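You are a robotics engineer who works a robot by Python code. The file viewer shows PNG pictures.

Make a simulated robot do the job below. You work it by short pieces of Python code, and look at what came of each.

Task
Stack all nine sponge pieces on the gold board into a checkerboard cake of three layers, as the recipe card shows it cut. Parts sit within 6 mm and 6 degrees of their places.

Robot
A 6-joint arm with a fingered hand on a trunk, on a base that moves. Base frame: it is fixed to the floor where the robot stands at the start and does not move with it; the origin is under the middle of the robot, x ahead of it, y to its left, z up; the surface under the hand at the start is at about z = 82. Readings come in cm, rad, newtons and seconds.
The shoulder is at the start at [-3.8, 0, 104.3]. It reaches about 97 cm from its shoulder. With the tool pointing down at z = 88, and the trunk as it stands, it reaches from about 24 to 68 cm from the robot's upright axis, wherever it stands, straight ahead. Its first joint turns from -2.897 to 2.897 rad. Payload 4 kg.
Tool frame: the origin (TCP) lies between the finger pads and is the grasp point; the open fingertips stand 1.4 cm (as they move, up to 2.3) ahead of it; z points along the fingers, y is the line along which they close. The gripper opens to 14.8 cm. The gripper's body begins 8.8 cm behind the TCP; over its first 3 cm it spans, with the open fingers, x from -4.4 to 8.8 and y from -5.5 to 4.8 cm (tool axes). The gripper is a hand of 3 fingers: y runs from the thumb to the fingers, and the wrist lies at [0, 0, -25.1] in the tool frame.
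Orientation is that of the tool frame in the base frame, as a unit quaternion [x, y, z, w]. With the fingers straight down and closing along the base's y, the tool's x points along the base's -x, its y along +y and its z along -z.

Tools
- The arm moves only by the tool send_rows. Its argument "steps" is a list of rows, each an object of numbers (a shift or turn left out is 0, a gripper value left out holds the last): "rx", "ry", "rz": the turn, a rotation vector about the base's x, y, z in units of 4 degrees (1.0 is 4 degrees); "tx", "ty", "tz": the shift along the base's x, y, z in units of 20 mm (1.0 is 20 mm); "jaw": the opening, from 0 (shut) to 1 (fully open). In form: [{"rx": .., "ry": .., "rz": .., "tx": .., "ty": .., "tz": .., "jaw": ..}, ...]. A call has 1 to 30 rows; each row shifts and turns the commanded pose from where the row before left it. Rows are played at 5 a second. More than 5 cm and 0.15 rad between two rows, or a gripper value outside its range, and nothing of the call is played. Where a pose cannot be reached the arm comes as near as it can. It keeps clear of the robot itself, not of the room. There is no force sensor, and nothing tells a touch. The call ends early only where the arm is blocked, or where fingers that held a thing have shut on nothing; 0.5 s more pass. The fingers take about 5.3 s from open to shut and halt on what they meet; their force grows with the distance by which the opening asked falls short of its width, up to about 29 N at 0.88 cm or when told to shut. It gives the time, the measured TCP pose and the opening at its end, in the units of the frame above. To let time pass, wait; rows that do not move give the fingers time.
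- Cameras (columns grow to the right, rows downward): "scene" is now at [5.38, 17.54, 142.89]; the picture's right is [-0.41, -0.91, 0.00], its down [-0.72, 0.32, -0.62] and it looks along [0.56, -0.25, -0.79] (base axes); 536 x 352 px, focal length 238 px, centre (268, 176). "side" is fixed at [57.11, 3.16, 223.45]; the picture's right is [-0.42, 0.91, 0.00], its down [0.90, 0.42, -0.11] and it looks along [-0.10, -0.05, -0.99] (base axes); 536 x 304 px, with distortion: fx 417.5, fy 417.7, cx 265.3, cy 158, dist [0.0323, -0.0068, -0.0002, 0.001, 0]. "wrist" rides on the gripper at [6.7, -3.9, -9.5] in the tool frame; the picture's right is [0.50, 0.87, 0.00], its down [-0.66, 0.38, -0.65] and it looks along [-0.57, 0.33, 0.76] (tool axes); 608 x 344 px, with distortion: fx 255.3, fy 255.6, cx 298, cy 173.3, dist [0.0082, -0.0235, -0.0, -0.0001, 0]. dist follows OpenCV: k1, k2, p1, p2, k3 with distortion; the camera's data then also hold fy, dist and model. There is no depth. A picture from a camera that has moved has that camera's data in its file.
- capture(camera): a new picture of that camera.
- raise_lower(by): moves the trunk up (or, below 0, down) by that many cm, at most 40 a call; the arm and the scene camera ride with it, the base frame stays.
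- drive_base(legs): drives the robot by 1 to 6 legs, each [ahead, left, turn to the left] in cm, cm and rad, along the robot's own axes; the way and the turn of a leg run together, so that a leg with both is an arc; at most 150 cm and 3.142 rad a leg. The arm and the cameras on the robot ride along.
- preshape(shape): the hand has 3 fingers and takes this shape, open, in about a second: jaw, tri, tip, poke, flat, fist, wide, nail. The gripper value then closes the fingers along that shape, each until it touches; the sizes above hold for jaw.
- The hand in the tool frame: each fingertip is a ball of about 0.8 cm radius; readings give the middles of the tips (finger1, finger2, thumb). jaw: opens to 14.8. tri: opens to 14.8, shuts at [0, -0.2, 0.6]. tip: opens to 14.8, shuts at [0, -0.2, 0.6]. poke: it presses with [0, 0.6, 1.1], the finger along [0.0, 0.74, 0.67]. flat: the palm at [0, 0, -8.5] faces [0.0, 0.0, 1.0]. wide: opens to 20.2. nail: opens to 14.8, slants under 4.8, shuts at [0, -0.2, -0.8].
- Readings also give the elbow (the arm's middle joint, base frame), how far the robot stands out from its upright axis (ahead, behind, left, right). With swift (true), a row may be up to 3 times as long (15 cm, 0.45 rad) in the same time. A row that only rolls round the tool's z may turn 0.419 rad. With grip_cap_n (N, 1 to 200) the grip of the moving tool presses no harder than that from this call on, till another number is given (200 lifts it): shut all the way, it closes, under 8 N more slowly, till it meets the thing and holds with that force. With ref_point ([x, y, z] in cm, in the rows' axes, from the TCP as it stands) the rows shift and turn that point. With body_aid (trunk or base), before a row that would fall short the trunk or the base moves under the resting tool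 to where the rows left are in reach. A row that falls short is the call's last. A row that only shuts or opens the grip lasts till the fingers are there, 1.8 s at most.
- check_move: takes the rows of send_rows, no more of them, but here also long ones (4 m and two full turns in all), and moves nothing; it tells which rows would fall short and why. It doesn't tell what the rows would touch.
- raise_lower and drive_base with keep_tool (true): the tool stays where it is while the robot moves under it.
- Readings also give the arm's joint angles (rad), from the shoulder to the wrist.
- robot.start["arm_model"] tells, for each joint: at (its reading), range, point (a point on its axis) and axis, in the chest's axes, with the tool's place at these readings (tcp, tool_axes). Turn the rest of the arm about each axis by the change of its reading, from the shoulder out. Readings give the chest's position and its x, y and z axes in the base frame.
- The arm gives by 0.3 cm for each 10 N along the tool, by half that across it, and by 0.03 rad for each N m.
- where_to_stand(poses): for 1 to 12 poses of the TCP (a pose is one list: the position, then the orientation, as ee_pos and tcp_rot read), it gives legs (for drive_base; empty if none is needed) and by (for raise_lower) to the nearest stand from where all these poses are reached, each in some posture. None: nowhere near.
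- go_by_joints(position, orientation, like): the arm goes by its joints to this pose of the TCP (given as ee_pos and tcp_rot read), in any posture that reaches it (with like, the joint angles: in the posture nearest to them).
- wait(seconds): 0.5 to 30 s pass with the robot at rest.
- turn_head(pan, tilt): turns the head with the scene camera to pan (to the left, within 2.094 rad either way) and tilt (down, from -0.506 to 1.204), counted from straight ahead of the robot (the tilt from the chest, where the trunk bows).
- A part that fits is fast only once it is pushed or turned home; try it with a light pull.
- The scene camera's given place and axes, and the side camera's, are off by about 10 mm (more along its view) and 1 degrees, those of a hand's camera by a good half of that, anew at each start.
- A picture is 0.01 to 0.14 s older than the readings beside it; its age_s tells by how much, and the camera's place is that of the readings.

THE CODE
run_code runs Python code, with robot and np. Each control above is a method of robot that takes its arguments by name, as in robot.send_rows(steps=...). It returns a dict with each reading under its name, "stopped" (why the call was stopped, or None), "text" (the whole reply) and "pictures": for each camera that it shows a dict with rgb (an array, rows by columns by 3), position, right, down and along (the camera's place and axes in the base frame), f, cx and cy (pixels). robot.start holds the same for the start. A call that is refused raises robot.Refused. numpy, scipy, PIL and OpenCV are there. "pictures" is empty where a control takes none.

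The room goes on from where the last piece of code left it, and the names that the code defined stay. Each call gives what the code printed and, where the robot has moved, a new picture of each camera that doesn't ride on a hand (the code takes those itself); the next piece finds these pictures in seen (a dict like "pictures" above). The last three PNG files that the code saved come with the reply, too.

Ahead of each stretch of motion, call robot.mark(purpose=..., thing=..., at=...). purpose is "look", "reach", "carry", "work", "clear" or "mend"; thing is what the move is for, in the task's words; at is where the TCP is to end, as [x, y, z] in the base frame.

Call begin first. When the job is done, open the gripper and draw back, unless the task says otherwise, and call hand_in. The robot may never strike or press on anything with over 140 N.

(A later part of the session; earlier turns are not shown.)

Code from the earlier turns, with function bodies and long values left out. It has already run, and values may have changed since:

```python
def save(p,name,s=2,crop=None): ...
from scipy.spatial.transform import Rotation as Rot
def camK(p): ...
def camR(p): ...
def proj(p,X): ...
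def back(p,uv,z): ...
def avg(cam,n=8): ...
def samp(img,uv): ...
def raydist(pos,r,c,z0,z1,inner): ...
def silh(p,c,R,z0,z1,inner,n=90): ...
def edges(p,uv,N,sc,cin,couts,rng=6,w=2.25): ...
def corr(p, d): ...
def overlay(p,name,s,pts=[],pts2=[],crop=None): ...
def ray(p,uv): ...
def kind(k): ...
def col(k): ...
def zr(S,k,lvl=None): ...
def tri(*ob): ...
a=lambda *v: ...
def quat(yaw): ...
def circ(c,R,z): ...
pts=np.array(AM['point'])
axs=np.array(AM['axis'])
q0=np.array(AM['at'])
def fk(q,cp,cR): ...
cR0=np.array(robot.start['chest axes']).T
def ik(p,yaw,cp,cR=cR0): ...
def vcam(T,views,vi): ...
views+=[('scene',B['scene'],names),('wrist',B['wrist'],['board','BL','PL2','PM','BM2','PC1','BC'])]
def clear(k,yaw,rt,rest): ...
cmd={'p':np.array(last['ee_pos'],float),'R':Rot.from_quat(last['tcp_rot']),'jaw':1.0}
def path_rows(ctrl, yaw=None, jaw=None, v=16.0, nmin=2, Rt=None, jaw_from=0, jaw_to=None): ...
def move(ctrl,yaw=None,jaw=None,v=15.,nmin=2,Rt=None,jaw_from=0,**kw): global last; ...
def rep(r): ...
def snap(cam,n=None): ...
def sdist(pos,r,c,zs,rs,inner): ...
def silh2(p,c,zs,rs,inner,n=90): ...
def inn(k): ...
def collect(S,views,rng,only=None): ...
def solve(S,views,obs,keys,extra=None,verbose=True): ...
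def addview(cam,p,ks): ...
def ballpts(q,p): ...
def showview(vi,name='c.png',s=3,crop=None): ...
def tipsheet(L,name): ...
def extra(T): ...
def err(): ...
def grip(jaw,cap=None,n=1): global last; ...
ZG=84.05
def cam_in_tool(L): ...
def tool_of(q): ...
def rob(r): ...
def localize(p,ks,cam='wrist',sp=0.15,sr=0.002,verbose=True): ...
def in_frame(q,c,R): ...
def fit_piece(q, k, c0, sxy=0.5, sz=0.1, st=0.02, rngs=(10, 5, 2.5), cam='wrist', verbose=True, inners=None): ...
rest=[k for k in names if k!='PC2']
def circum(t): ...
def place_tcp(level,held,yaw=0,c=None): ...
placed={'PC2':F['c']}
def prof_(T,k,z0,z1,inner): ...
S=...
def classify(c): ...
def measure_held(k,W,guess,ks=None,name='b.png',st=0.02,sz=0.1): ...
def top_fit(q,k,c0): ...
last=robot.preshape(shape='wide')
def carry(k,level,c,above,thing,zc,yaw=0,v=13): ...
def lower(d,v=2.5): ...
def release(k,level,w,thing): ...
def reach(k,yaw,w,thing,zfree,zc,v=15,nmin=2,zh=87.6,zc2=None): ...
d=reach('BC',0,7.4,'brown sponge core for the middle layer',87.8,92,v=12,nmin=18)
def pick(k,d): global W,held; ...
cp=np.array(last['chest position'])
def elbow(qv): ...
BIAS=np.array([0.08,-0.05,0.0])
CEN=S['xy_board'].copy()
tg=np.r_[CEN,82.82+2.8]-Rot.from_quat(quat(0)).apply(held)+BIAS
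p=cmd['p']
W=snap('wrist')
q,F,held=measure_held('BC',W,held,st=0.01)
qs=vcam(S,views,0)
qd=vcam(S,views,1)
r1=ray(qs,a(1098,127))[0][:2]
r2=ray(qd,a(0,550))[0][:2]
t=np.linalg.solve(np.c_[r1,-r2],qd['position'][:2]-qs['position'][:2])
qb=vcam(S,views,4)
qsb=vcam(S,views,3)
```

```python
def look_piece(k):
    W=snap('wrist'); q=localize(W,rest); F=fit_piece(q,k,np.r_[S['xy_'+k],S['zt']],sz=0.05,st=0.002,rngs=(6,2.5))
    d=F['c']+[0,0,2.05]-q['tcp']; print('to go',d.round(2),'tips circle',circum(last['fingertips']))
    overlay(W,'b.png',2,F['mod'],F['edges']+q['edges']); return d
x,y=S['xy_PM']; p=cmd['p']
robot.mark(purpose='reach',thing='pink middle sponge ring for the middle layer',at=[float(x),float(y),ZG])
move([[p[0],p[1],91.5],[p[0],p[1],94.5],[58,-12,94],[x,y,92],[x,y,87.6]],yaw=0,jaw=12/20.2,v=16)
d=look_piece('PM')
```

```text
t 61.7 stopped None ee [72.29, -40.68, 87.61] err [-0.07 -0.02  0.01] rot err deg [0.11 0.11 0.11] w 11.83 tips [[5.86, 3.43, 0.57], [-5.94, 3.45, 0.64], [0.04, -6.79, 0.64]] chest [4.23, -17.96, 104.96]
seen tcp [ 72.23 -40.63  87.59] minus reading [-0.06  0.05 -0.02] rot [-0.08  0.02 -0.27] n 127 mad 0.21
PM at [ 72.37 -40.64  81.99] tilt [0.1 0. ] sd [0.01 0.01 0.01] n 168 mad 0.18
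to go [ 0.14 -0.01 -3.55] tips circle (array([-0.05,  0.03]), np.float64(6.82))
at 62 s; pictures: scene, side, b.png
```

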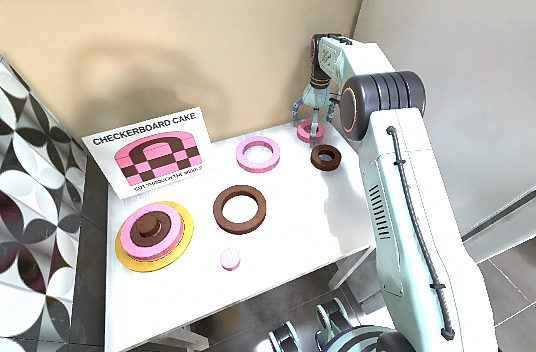

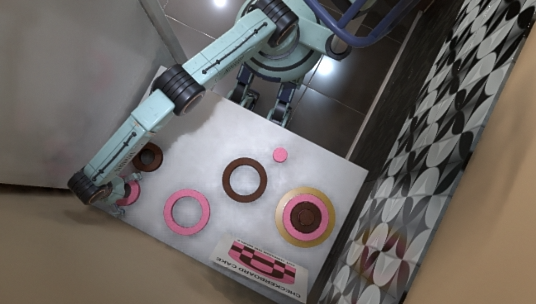

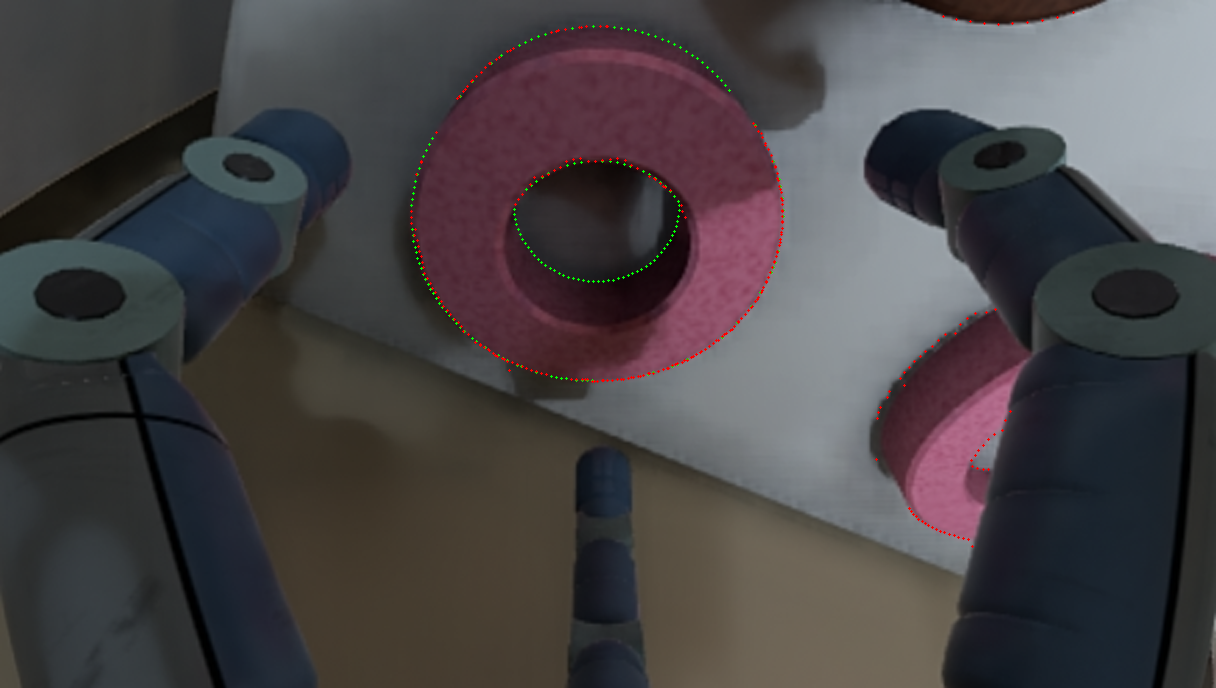

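```python
pick('PM',d)
```

```text
t 62.7 stopped None ee [72.48, -40.63, 83.98] err [-0.02  0.04 -0.07] rot err deg [0.11 0.11 0.11] w 11.83 tips [[5.86, 3.43, 0.57], [-5.94, 3.45, 0.64], [0.04, -6.79, 0.64]] chest [4.23, -17.95, 104.96]
t 64.8 stopped None ee [72.36, -40.64, 84.11] err [-0.14  0.03  0.06] rot err deg [0.   0.11 0.11] w 9.33 tips [[4.6, 2.66, 0.63], [-4.57, 2.57, 0.6], [-0.02, -5.92, 0.68]] chest [4.23, -17.96, 104.96]
seen tcp [ 72.39 -40.63  84.07] minus reading [ 0.03  0.01 -0.04] rot [ 0.05  0.02 -0.04] n 27 mad 0.2
PM at [ 72.24 -40.94  81.98] tilt [0.2 0.1] sd [0.01 0.   0.01] n 161 mad 0.17
  in tool [ 0.15 -0.31  2.09] tips circle (array([ 0.04, -0.42]), np.float64(5.5)) cmd [ 72.5  -40.67  84.05]
at 65 s; pictures: scene, side, a.png
```

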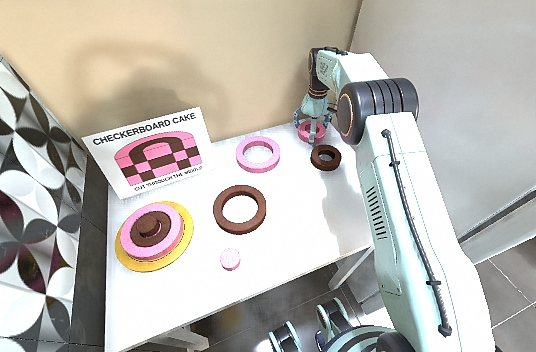

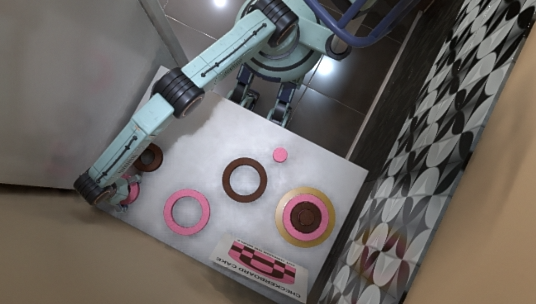

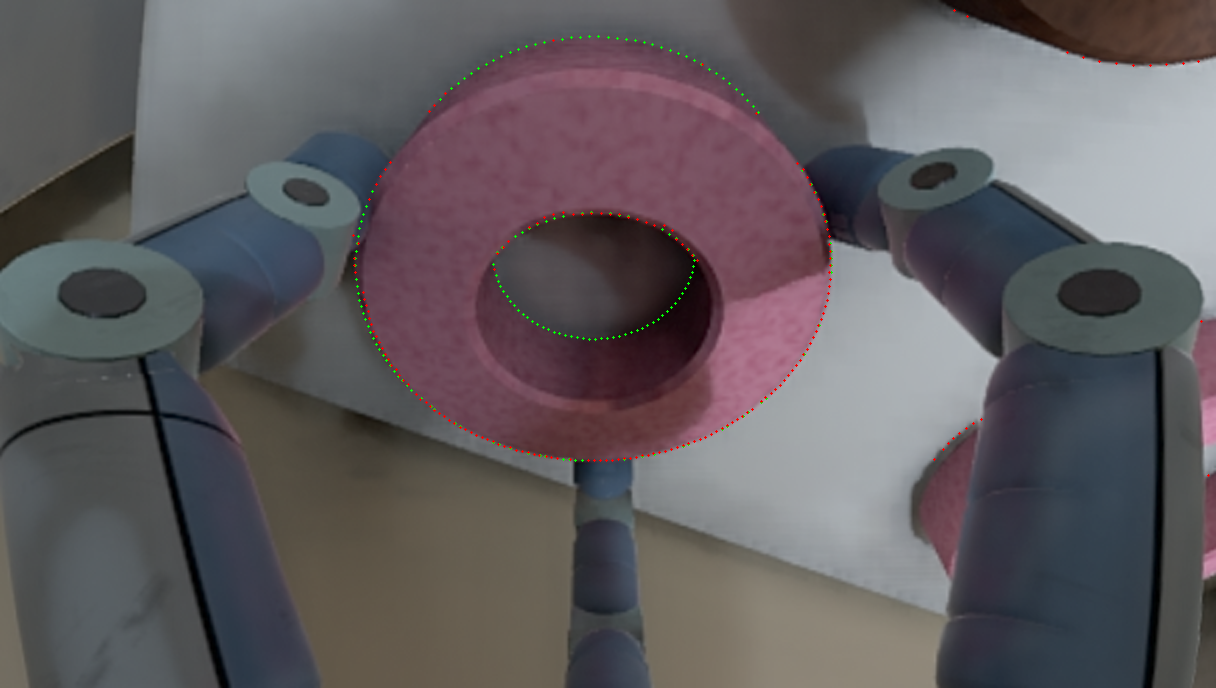

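```python
tg=np.r_[placed['BC'][:2],85.63]-Rot.from_quat(quat(0)).apply(held)+BIAS
robot.mark(purpose='carry',thing='pink middle sponge ring, middle layer',at=tg.tolist())
p=cmd['p']
move([[p[0],p[1],88],[p[0],p[1],92],[58,-12,95],[tg[0],tg[1],95.5],tg+[0,0,3.6]],v=14)
W=snap('wrist'); q,F,held=measure_held('PM',W,held,st=0.02)
G=fit_piece(q,'PL1',placed['PL1'],sz=0.1,st=0.002,rngs=(5,2.5),inners=[0]); print(placed['BC']-F['c'])
def showstack(q,W,ks,name='c.png',crop=(170,10,430,250),g=0.5):
    z=dict(W); z['rgb']=np.clip(255*(W['rgbf']/255)**g,0,255).astype(np.uint8)
    overlay(z,name,4,[silh2(q,placed[k][:2],*prof_(S,k,placed[k][2],placed[k][2]+S['h'],0),0,60)[0] for k in ks],[],crop)
showstack(q,W,['BC'])
```

```text
t 70.1 stopped None ee [55.01, 17.42, 91.3] err [-0.05  0.05 -0.02] rot err deg [0.   0.11 0.11] w 9.32 tips [[4.62, 2.71, 0.68], [-4.48, 2.7, 0.61], [-0.03, -5.75, 0.58]] chest [4.23, -17.95, 104.96]
seen tcp [55.02 17.38 91.43] minus reading [ 0.01 -0.04  0.13] rot [-0.02  0.01 -0.07] n 34 mad 0.07
PM at [54.85 17.14 89.35] tilt [-0.   0.1] sd [0.   0.   0.01] n 219 mad 0.19
  in tool [ 0.17 -0.25  2.08] tips circle (array([ 0.07, -0.3 ]), np.float64(5.45)) cmd [55.06 17.37 91.32]
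PL1 at [54.89 17.05 82.86] tilt [-0. -0.] sd [0.02 0.01 0.03] n 56 mad 0.1
[-0.01843552 -0.02999099 -3.68818512]
at 70 s; pictures: scene, side, b.png, c.png
```

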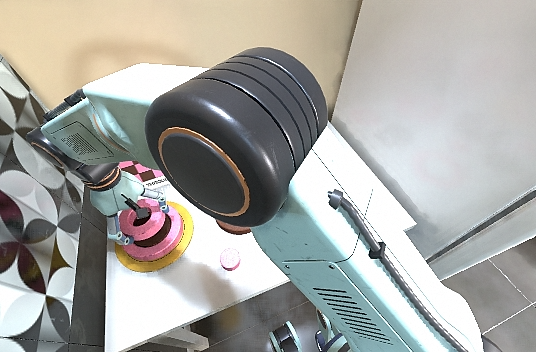

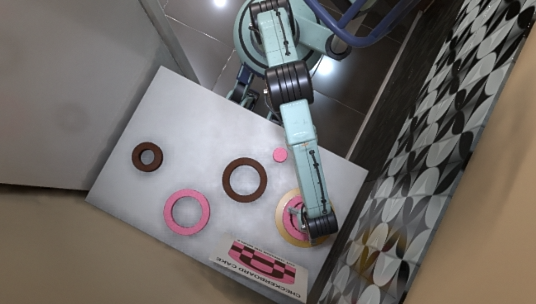

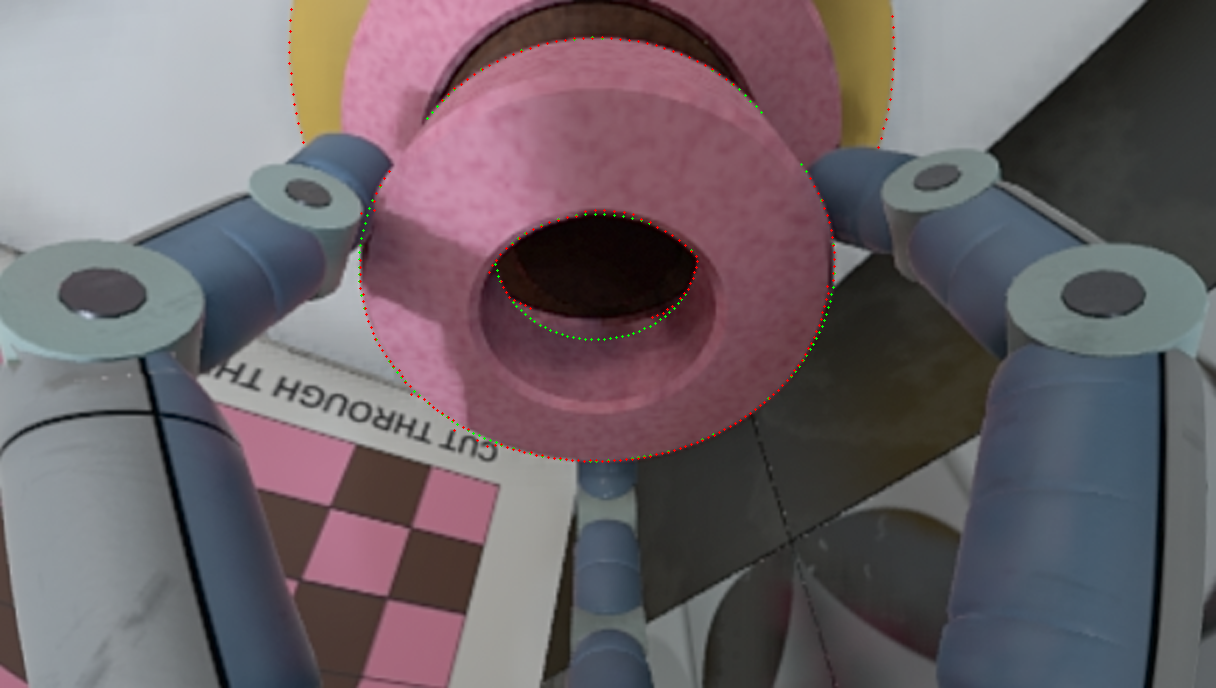

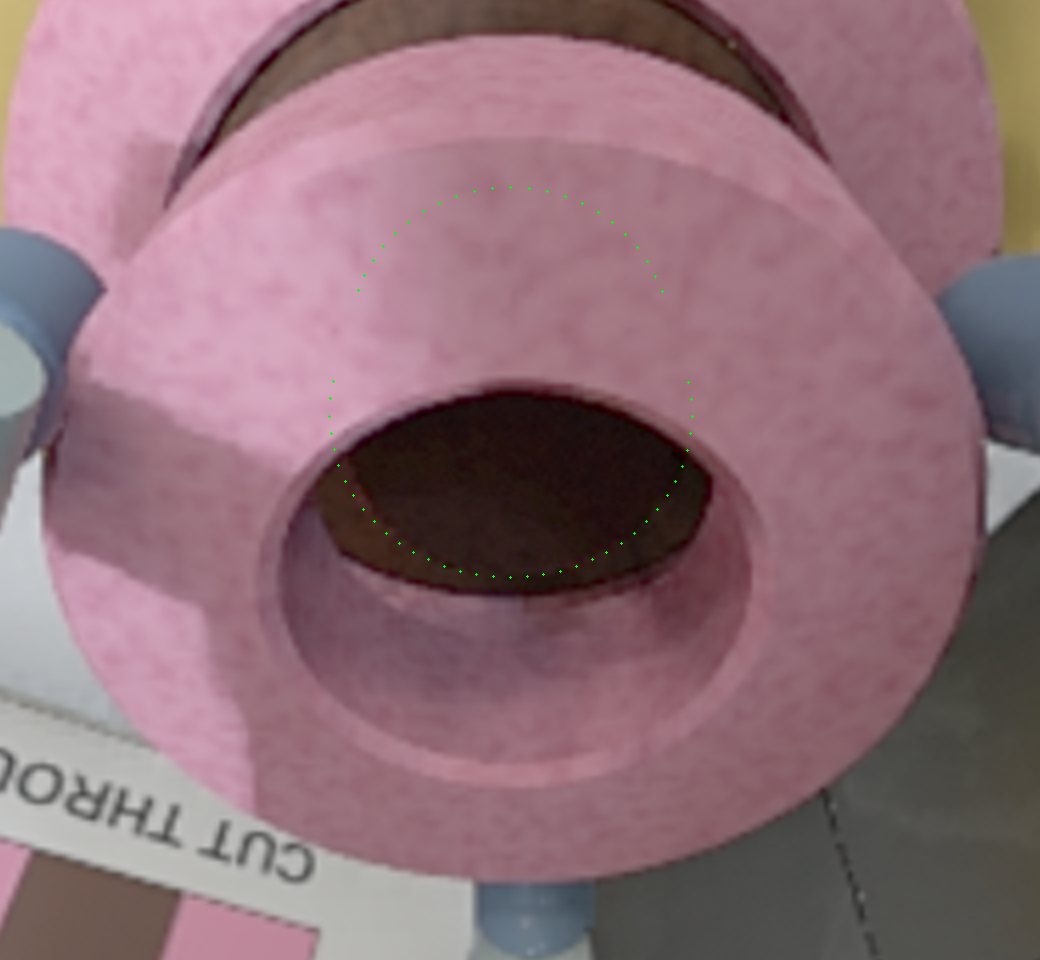

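```python
lower([-0.02,-0.05,-3.66])
W=snap('wrist'); q,F,h2=measure_held('PM',W,held)
```

```text
t 72.0 stopped None ee [55.05, 17.48, 87.74] err [0.01 0.16 0.08] rot err deg [0.   0.11 0.11] w 9.34 tips [[4.6, 2.79, 0.59], [-4.48, 2.7, 0.61], [-0.03, -5.75, 0.58]] chest [4.23, -17.95, 104.96]
seen tcp [55.   17.46 87.72] minus reading [-0.05 -0.02 -0.02] rot [ 0.02 -0.02 -0.16] n 42 mad 0.1
PM at [54.84 17.24 85.61] tilt [ 0.2 -0.5] sd [0.   0.   0.01] n 174 mad 0.18
  in tool [ 0.15 -0.22  2.11] tips circle (array([ 0.09, -0.29]), np.float64(5.46)) cmd [55.04 17.32 87.66]
at 72 s; pictures: scene, side, b.png
```

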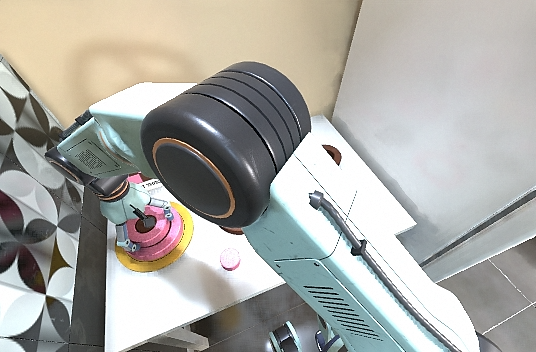

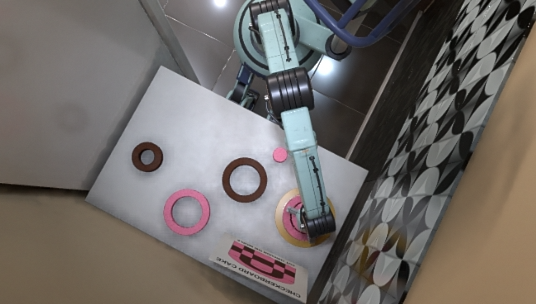

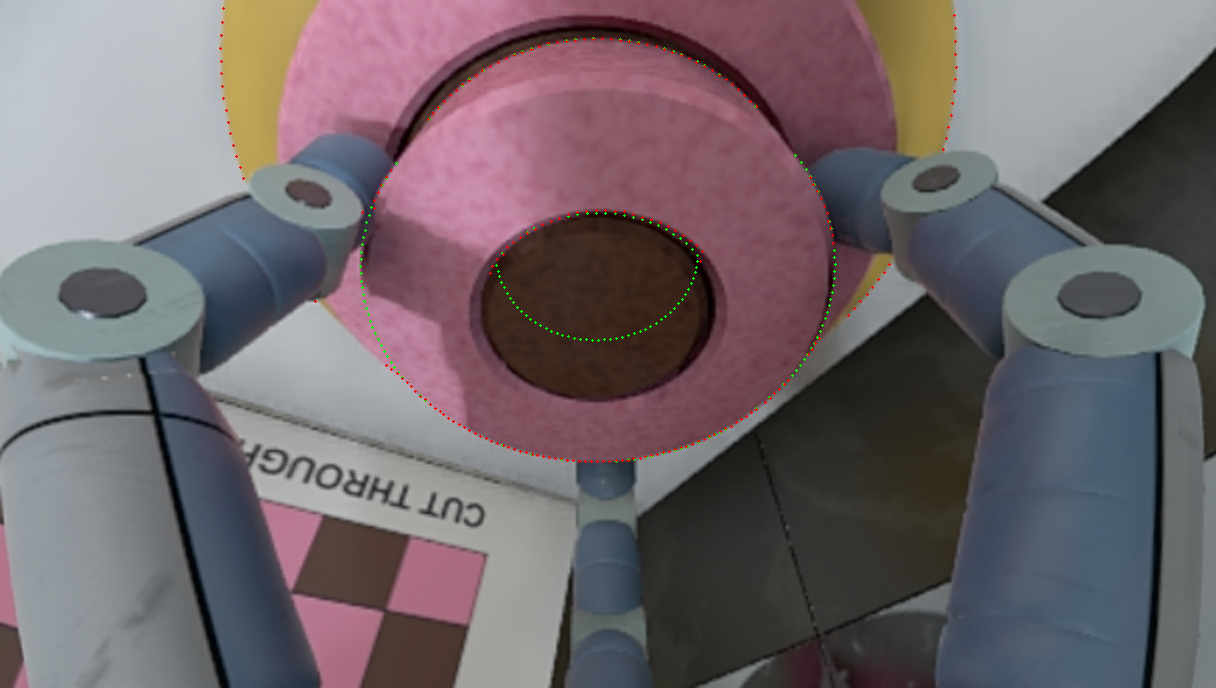

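```python
release('PM',1,11.6,'pink middle sponge ring, middle layer')
d=reach('BL',-20,17.0,'large brown sponge ring for the middle layer',90,95,v=13,zc2=93)
```

```text
t 73.2 stopped None ee [55.05, 17.48, 87.74] err [0.01 0.16 0.08] rot err deg [0.   0.11 0.11] w 11.48 tips [[5.69, 3.28, 0.58], [-5.7, 3.38, 0.6], [0.08, -6.67, 0.6]] chest [4.23, -17.96, 104.96]
seen tcp [55.   17.46 87.73] minus reading [-0.05 -0.02 -0.01] rot [ 0.03 -0.05 -0.16] n 42 mad 0.11
PM at [54.84 17.23 85.65] tilt [-0.   0.2] sd [0.01 0.01 0.01] n 130 mad 0.11
t 76.3 stopped None ee [52.25, -6.12, 87.43] err [-0.12  0.1  -0.17] rot err deg [-0.23  0.04  0.19] w 17.12 tips [[8.09, 4.61, -0.06], [-8.08, 4.68, -0.11], [0.02, -9.34, -0.13]] chest [4.23, -17.96, 104.96]
seen tcp [52.21 -6.13 87.5 ] minus reading [-0.04 -0.01  0.07] rot [ 0.02  0.13 -0.19] n 352 mad 0.12
BL at [52.37 -6.23 82.02] tilt [-0.1 -0. ] sd [0. 0. 0.] n 352 mad 0.12
to go [ 0.17 -0.1  -3.43] tips circle (array([-0.02, -0.01]), np.float64(9.33))
at 76 s; pictures: scene, side, a.png, b.png
```

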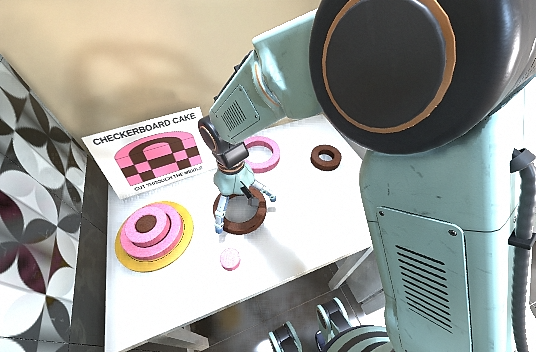

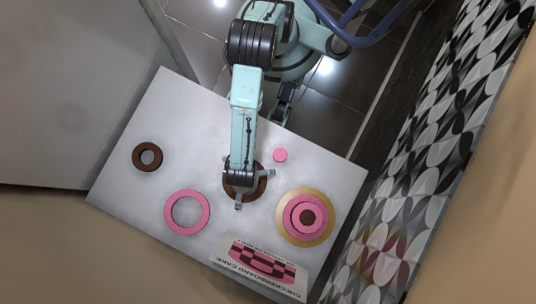

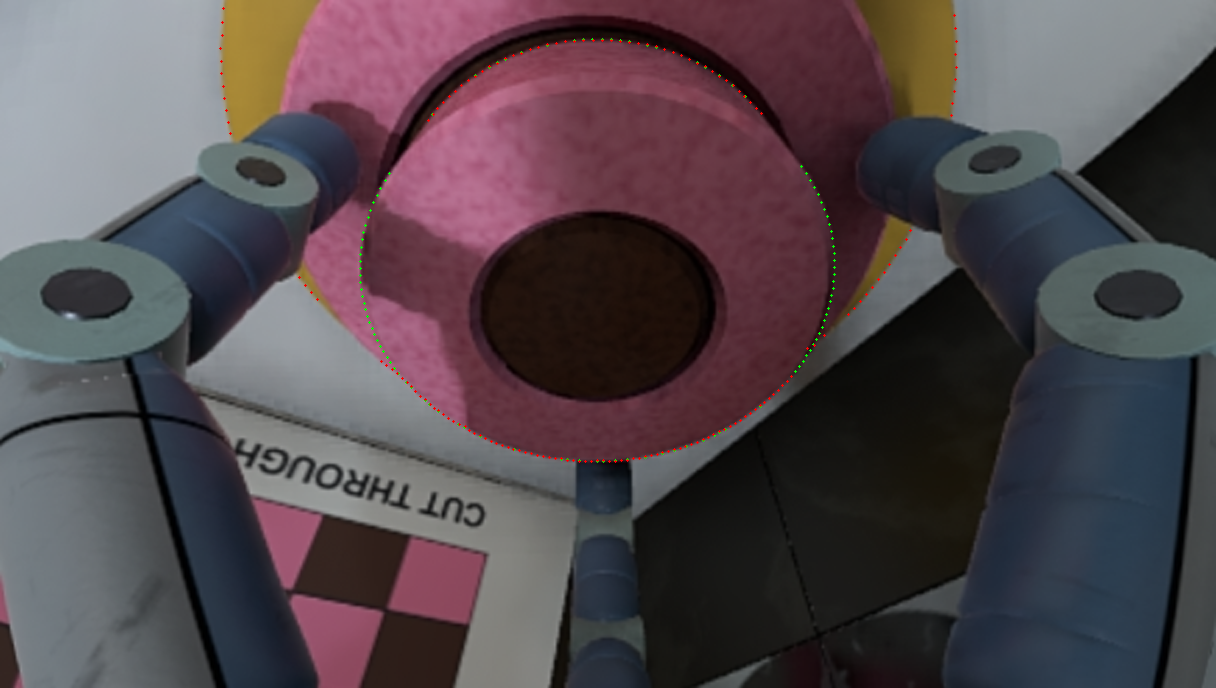

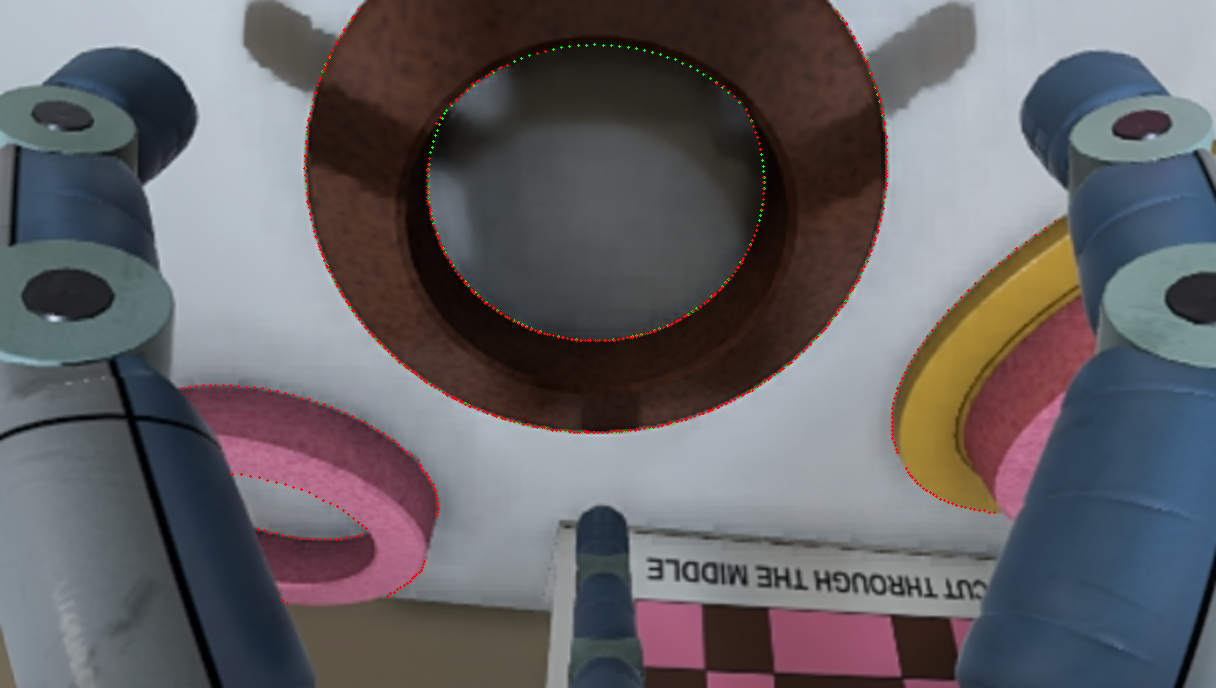

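```python
pick('BL',d)
assert abs(last['grip_width']-14.55)<0.4 and np.linalg.norm(held-[0,0,2.05])<0.7
def carry(k,level,c,above,thing,z1,zc,v=13,via=[]):
    tg=np.r_[c[:2],82.83+level*2.8]-Rot.from_quat(quat(0)).apply(held)+BIAS
    robot.mark(purpose='carry',thing=thing,at=tg.tolist())
    p=cmd['p']; ctrl=[[p[0],p[1],p[2]+4],[p[0],p[1],z1]]+via+[[tg[0],tg[1],zc],tg+[0,0,above]]
    _,Pp,_=path_rows(ctrl,0,None,0.1)
    gap=min([P_[2]-held[2]-(c_[2]+2.8) for P_ in Pp for o,c_ in placed.items() if np.linalg.norm(P_[:2]-c_[:2])<S['Ro'+kind(o)]+S['Ro'+kind(k)]+2.5]); print('least gap over the cake',round(gap,2)); assert gap>0.6
    move(ctrl,yaw=0,v=v)
BIAS=np.array([0.08,-0.1,0.0])
carry('BL',1,placed['PM'],3.6,'large brown sponge ring, middle layer',94,95.5,v=11)
W=snap('wrist'); q,F,held=measure_held('BL',W,held)
G=fit_piece(q,'BC',placed['BC'],sz=0.05,st=0.002,rngs=(5,2.5),inners=[0])
print(placed['PM']-F['c']); showstack(q,W,['PM','BC'],crop=(150,0,450,250),g=0.7)
```

```text
t 77.4 stopped None ee [52.44, -6.28, 84.0] err [-0.1   0.04 -0.17] rot err deg [-0.23  0.04  0.19] w 17.12 tips [[8.09, 4.61, -0.06], [-8.08, 4.68, -0.11], [0.02, -9.34, -0.13]] chest [4.23, -17.95, 104.96]
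t 79.1 stopped None ee [52.54, -6.2, 84.23] err [0.   0.12 0.06] rot err deg [-0.11  0.02  0.19] w 14.48 tips [[7.1, 4.12, 0.52], [-6.83, 4.02, 0.67], [0.0, -8.24, 0.53]] chest [4.23, -17.95, 104.96]
seen tcp [52.47 -6.28 84.14] minus reading [-0.07 -0.08 -0.09] rot [ 0.08  0.11 -0.01] n 99 mad 0.13
BL at [52.3  -6.27 82.02] tilt [ 0.1 -0. ] sd [0. 0. 0.] n 347 mad 0.13
  in tool [ 0.16 -0.05  2.12] tips circle (array([ 0.17, -0.12]), np.float64(8.13)) cmd [52.54 -6.32 84.17]
least gap over the cake 0.77
t 82.6 stopped None ee [55.06, 17.38, 91.33] err [-0.02  0.2  -0.02] rot err deg [ 0.   -0.11 -0.11] w 14.44 tips [[7.1, 4.12, 0.52], [-6.9, 3.93, 0.52], [0.0, -8.24, 0.53]] chest [4.23, -17.96, 104.96]
seen tcp [55.18 17.31 91.24] minus reading [ 0.12 -0.07 -0.09] rot [ 0.05 -0.07  0.01] n 8 mad 0.12
BL at [55.08 17.28 89.06] tilt [-0. -1.] sd [0. 0. 0.] n 264 mad 0.13
  in tool [ 0.1  -0.03  2.18] tips circle (array([ 0.16, -0.11]), np.float64(8.13)) cmd [55.08 17.18 91.35]
BC at [54.95 17.15 85.73] tilt [ 0. -0.] sd [0.03 0.02 0.04] n 42 mad 0.13
[-0.23744067 -0.04630042 -3.41645465]
at 83 s; pictures: scene, side, a.png, b.png, c.png
```

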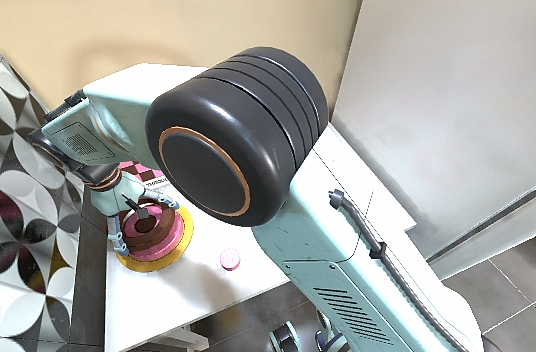

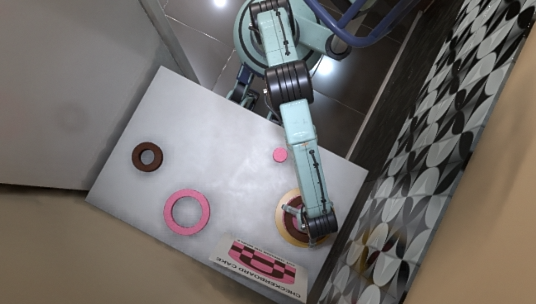

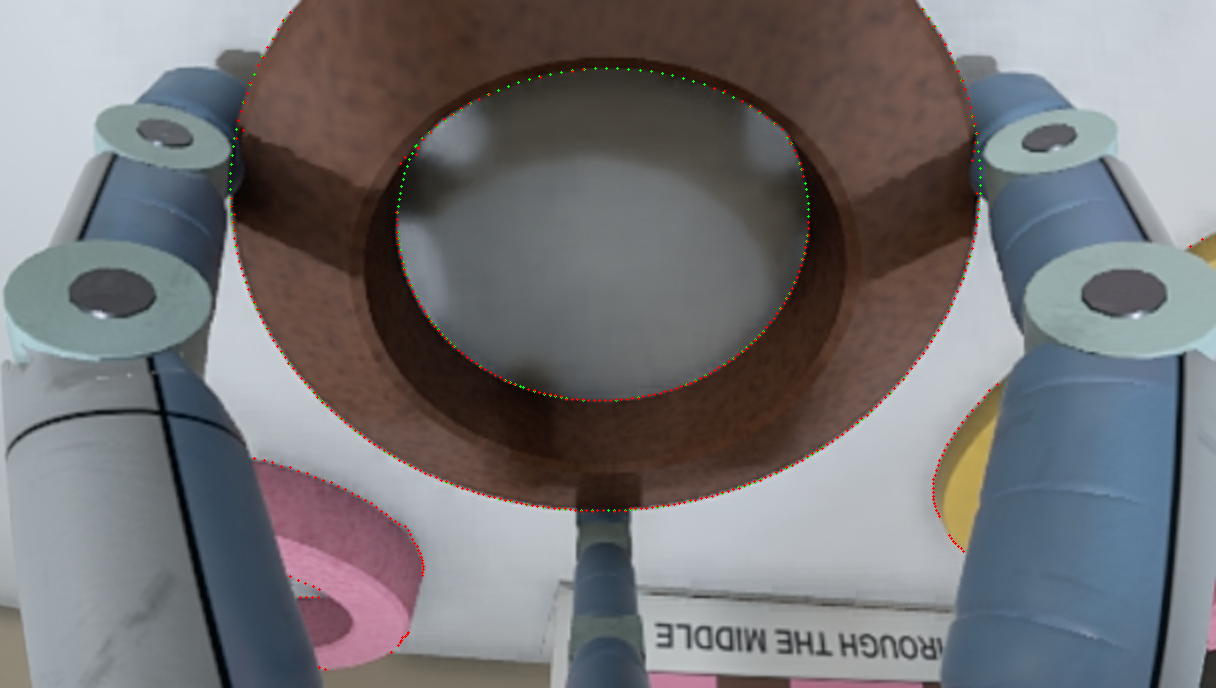

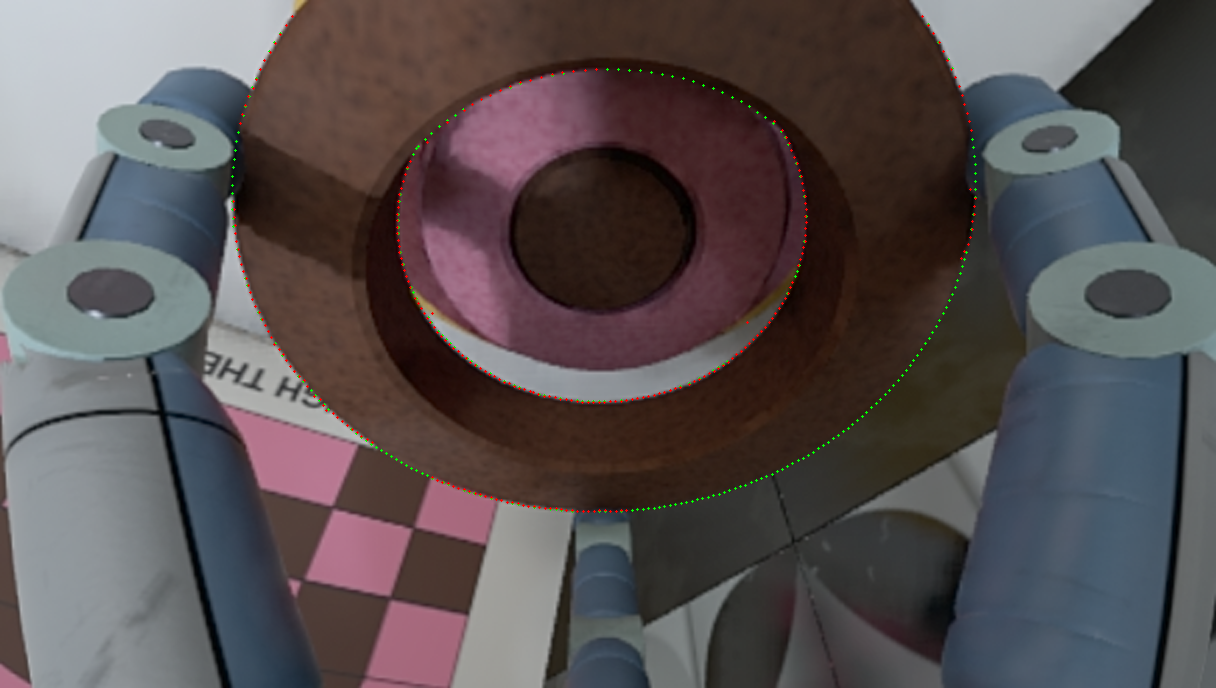

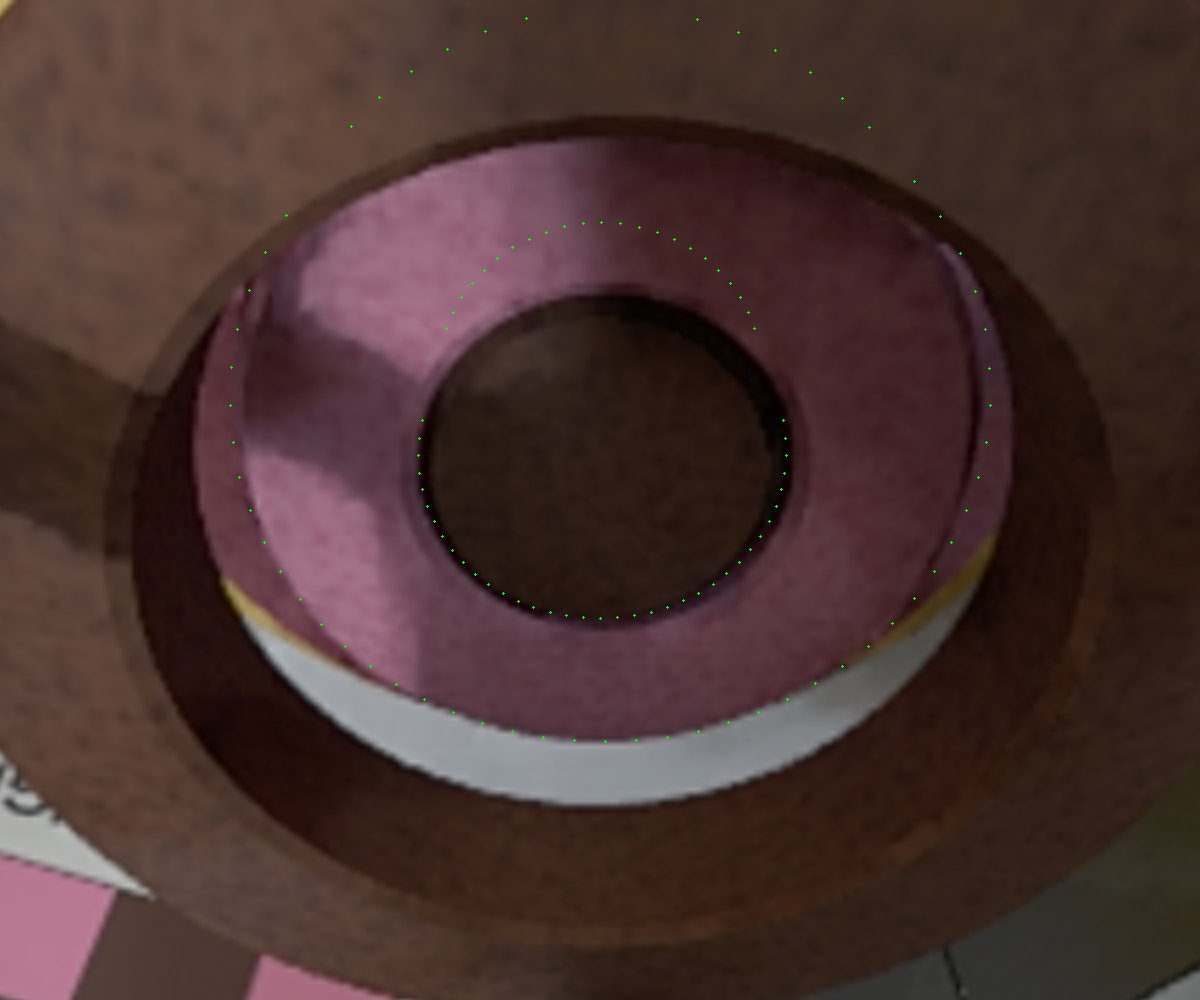

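```python
lower([-0.15,-0.13,-3.54])
W=snap('wrist'); q,F,h2=measure_held('BL',W,held)
```

```text
t 84.5 stopped None ee [54.72, 17.22, 87.82] err [-0.21  0.17  0.01] rot err deg [ 0.   -0.11 -0.11] w 14.43 tips [[7.1, 4.12, 0.52], [-6.91, 3.95, 0.54], [0.0, -8.24, 0.53]] chest [4.23, -17.96, 104.96]
seen tcp [54.9  17.18 87.98] minus reading [ 0.18 -0.04  0.16] rot [ 0.11 -0.05  0.  ] n 16 mad 0.11
BL at [54.8  17.16 85.79] tilt [-0.1 -1.1] sd [0.   0.   0.01] n 149 mad 0.13
  in tool [ 0.1  -0.03  2.19] tips circle (array([ 0.15, -0.1 ]), np.float64(8.14)) cmd [54.93 17.05 87.81]
at 85 s; pictures: scene, side, b.png
```

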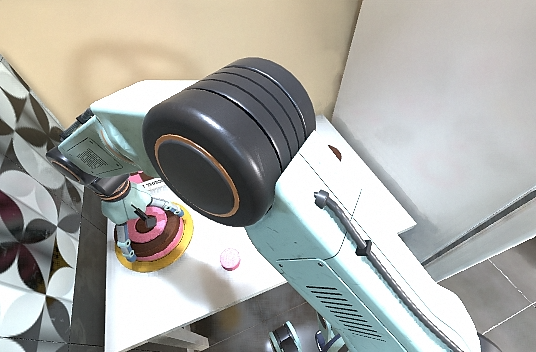

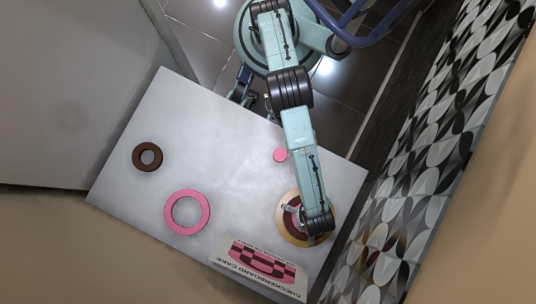

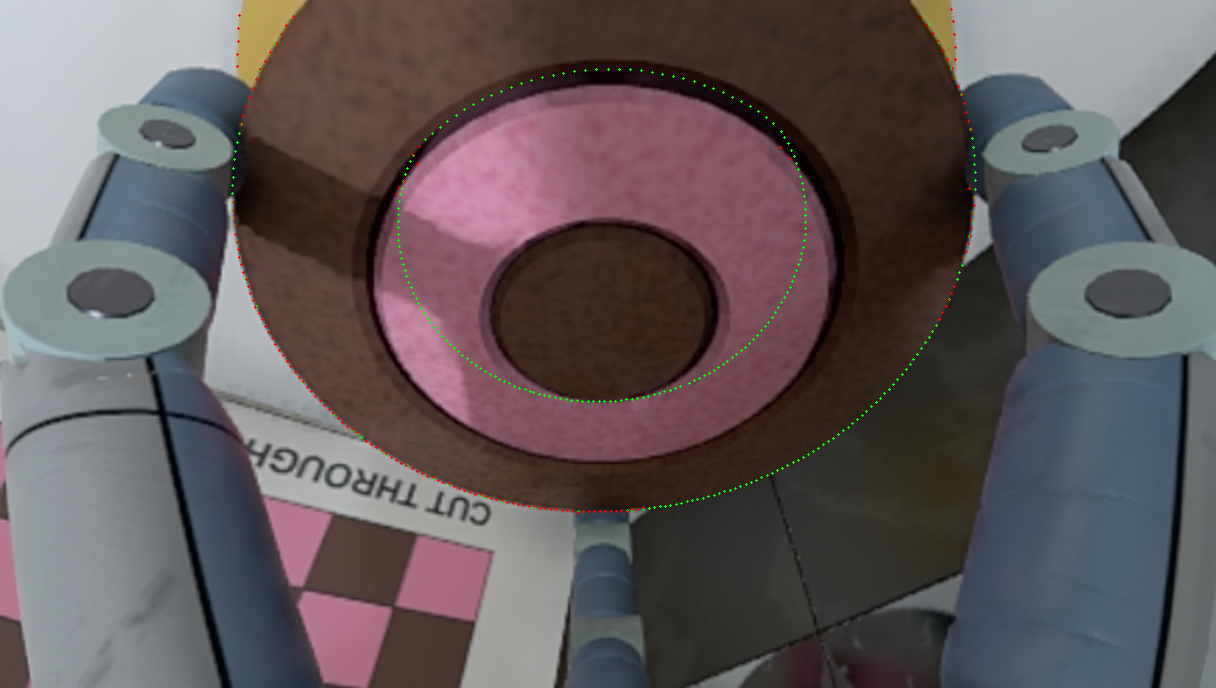

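```python
release('BL',1,16.8,'large brown sponge ring, middle layer')
d=reach('PC1',0,7.4,'pink sponge core for the top layer',90.6,95,v=12,nmin=18,zc2=93)
W=snap('wrist'); q=localize(W,rest)
for k in ('PL1','BL'): placed[k]=fit_piece(q,k,placed[k],sz=0.05,st=0.005,rngs=(5,2.5),inners=[0])['c']
```

```text
t 85.9 stopped None ee [54.79, 17.3, 87.8] err [-0.14  0.25 -0.01] rot err deg [ 0.11  0.   -0.11] w 16.89 tips [[8.04, 4.63, -0.05], [-7.95, 4.64, 0.07], [-0.05, -9.23, -0.02]] chest [4.23, -17.96, 104.96]
seen tcp [54.86 17.17 87.9 ] minus reading [ 0.07 -0.13  0.1 ] rot [-0.02 -0.07  0.04] n 20 mad 0.1
BL at [54.76 17.18 85.67] tilt [ 0.  -0.1] sd [0. 0. 0.] n 152 mad 0.11
t 89.8 stopped None ee [39.81, 0.98, 87.7] err [0.03 0.15 0.1 ] rot err deg [ 0.    0.   -0.11] w 7.36 tips [[3.93, 2.17, 0.64], [-3.79, 2.22, 0.56], [0.03, -4.47, 0.59]] chest [4.23, -17.95, 104.96]
seen tcp [39.75  0.95 87.7 ] minus reading [-0.06 -0.03  0.  ] rot [-0.04 -0.01 -0.01] n 182 mad 0.14
PC1 at [39.79  0.82 82.01] tilt [ 0. -0.] sd [0.01 0.01 0.02] n 93 mad 0.17
to go [ 0.03 -0.13 -3.65] tips circle (array([ 0.06, -0.02]), np.float64(4.45))
seen tcp [39.76  0.95 87.7 ] minus reading [-0.05 -0.03  0.  ] rot [-0.04 -0.01 -0.01] n 181 mad 0.14
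PL1 at [54.82 17.07 82.76] tilt [-0.5  0.5] sd [0.06 0.08 0.04] n 91 mad 0.26
BL at [54.68 17.12 85.67] tilt [-0.  -0.4] sd [0.06 0.09 0.04] n 126 mad 0.18
at 90 s; pictures: scene, side, a.png, b.png
```

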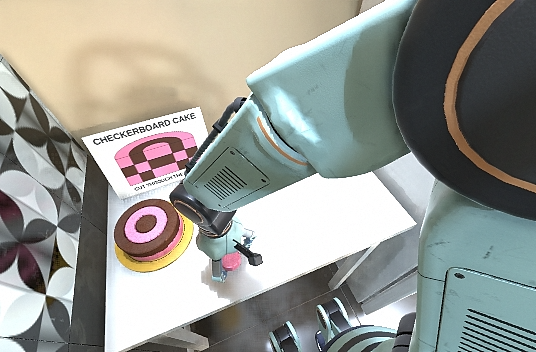

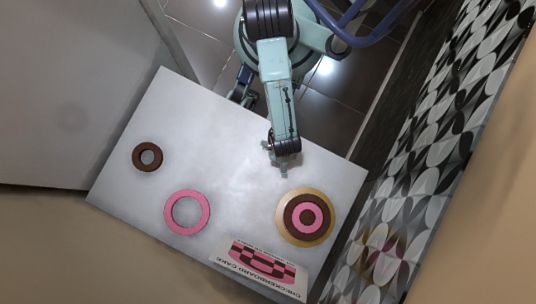

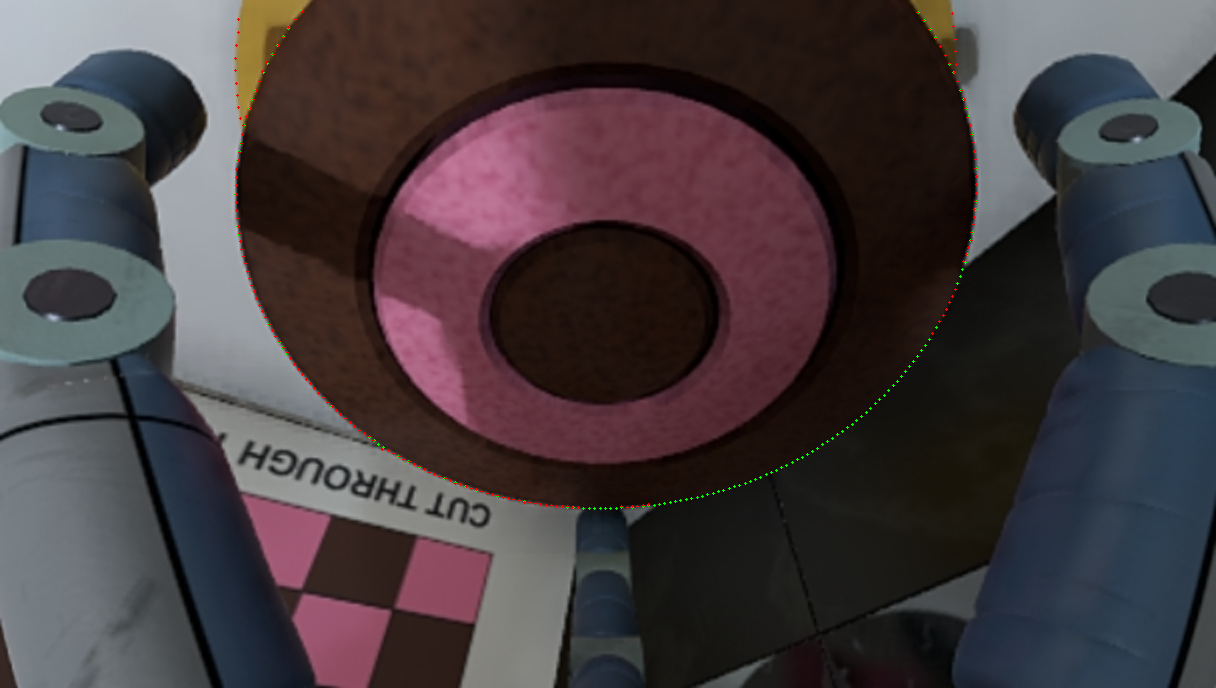

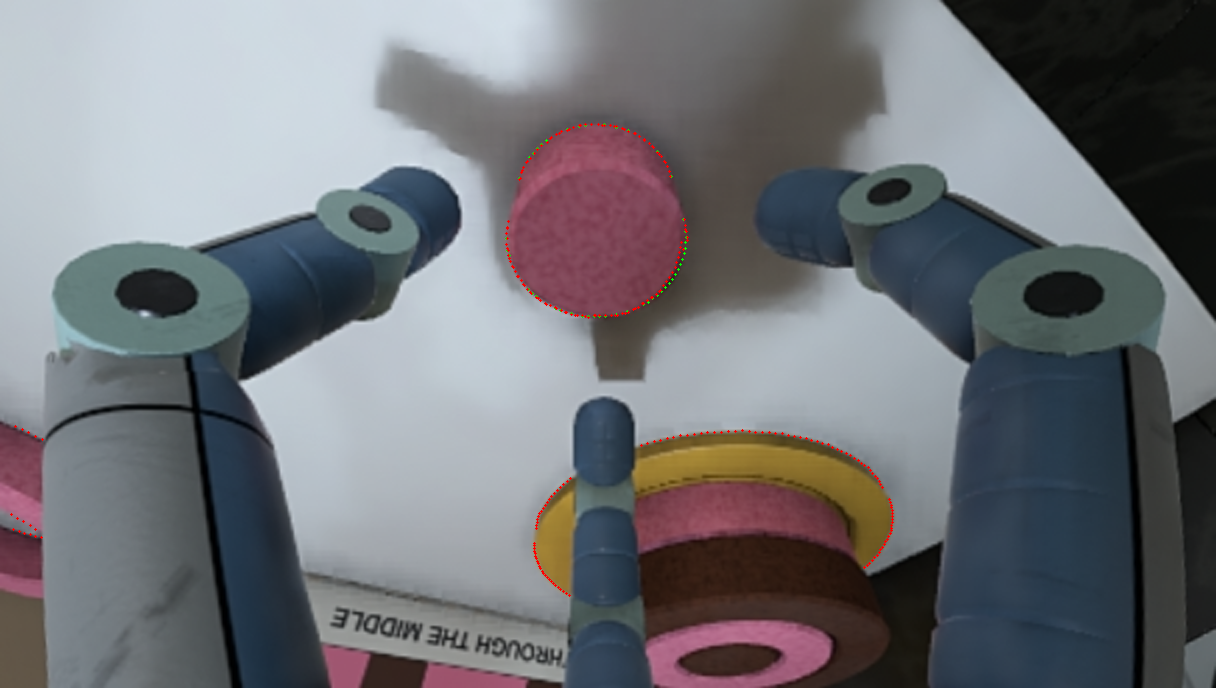

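```python
placed['BL']=np.array([54.76,17.18,85.66])
pick('PC1',d)
assert abs(last['grip_width']-4.55)<0.4 and np.linalg.norm(held-[0,0,2.05])<0.7
carry('PC1',2,CEN,1.2,'pink sponge core, top layer',93.5,94.5,v=11)
W=snap('wrist'); q,F,held=measure_held('PC1',W,held,st=0.01)
G=fit_piece(q,'BL',placed['BL'],sz=0.1,st=0.002,rngs=(5,2.5),inners=[0]); print(np.r_[CEN,88.46]-F['c'])
```

```text
t 91.0 stopped None ee [39.65, 0.94, 83.99] err [-0.16  0.23  0.04] rot err deg [ 0.    0.   -0.11] w 7.36 tips [[3.93, 2.17, 0.64], [-3.79, 2.22, 0.56], [0.03, -4.47, 0.59]] chest [4.22, -17.96, 104.96]
t 92.8 stopped None ee [39.64, 0.96, 83.98] err [-0.17  0.25  0.03] rot err deg [ 0.11  0.   -0.11] w 4.5 tips [[2.63, 1.44, 0.61], [-2.71, 1.51, 0.54], [0.05, -2.86, 0.49]] chest [4.23, -17.95, 104.96]
seen tcp [39.84  0.77 84.03] minus reading [ 0.2  -0.19  0.05] rot [-0.12  0.02  0.18] n 124 mad 0.13
PC1 at [39.82  1.01 82.07] tilt [-0.1 -0.2] sd [0.01 0.01 0.01] n 90 mad 0.16
  in tool [0.02 0.24 1.96] tips circle (array([-0.06,  0.13]), np.float64(2.99)) cmd [39.81  0.71 83.95]
least gap over the cake 1.17
t 96.2 stopped None ee [54.78, 16.9, 91.49] err [-0.15  0.19 -0.1 ] rot err deg [ 0.    0.   -0.11] w 4.52 tips [[2.74, 1.44, 0.57], [-2.73, 1.56, 0.51], [0.05, -2.86, 0.49]] chest [4.23, -17.95, 104.96]
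seen tcp [54.88 16.87 91.64] minus reading [ 0.1  -0.03  0.15] rot [ 0.02  0.06 -0.  ] n 30 mad 0.08
PC1 at [54.84 17.11 89.71] tilt [ 0.2 -0.5] sd [0.01 0.01 0.01] n 84 mad 0.16
  in tool [0.04 0.24 1.93] tips circle (array([-0.02,  0.18]), np.float64(3.04)) cmd [54.93 16.71 91.59]
BL at [54.75 17.17 85.65] tilt [-0.1  0. ] sd [0.   0.   0.01] n 122 mad 0.09
[-0.00639189 -0.05293275 -1.24741577]
at 96 s; pictures: scene, side, a.png, b.png
```

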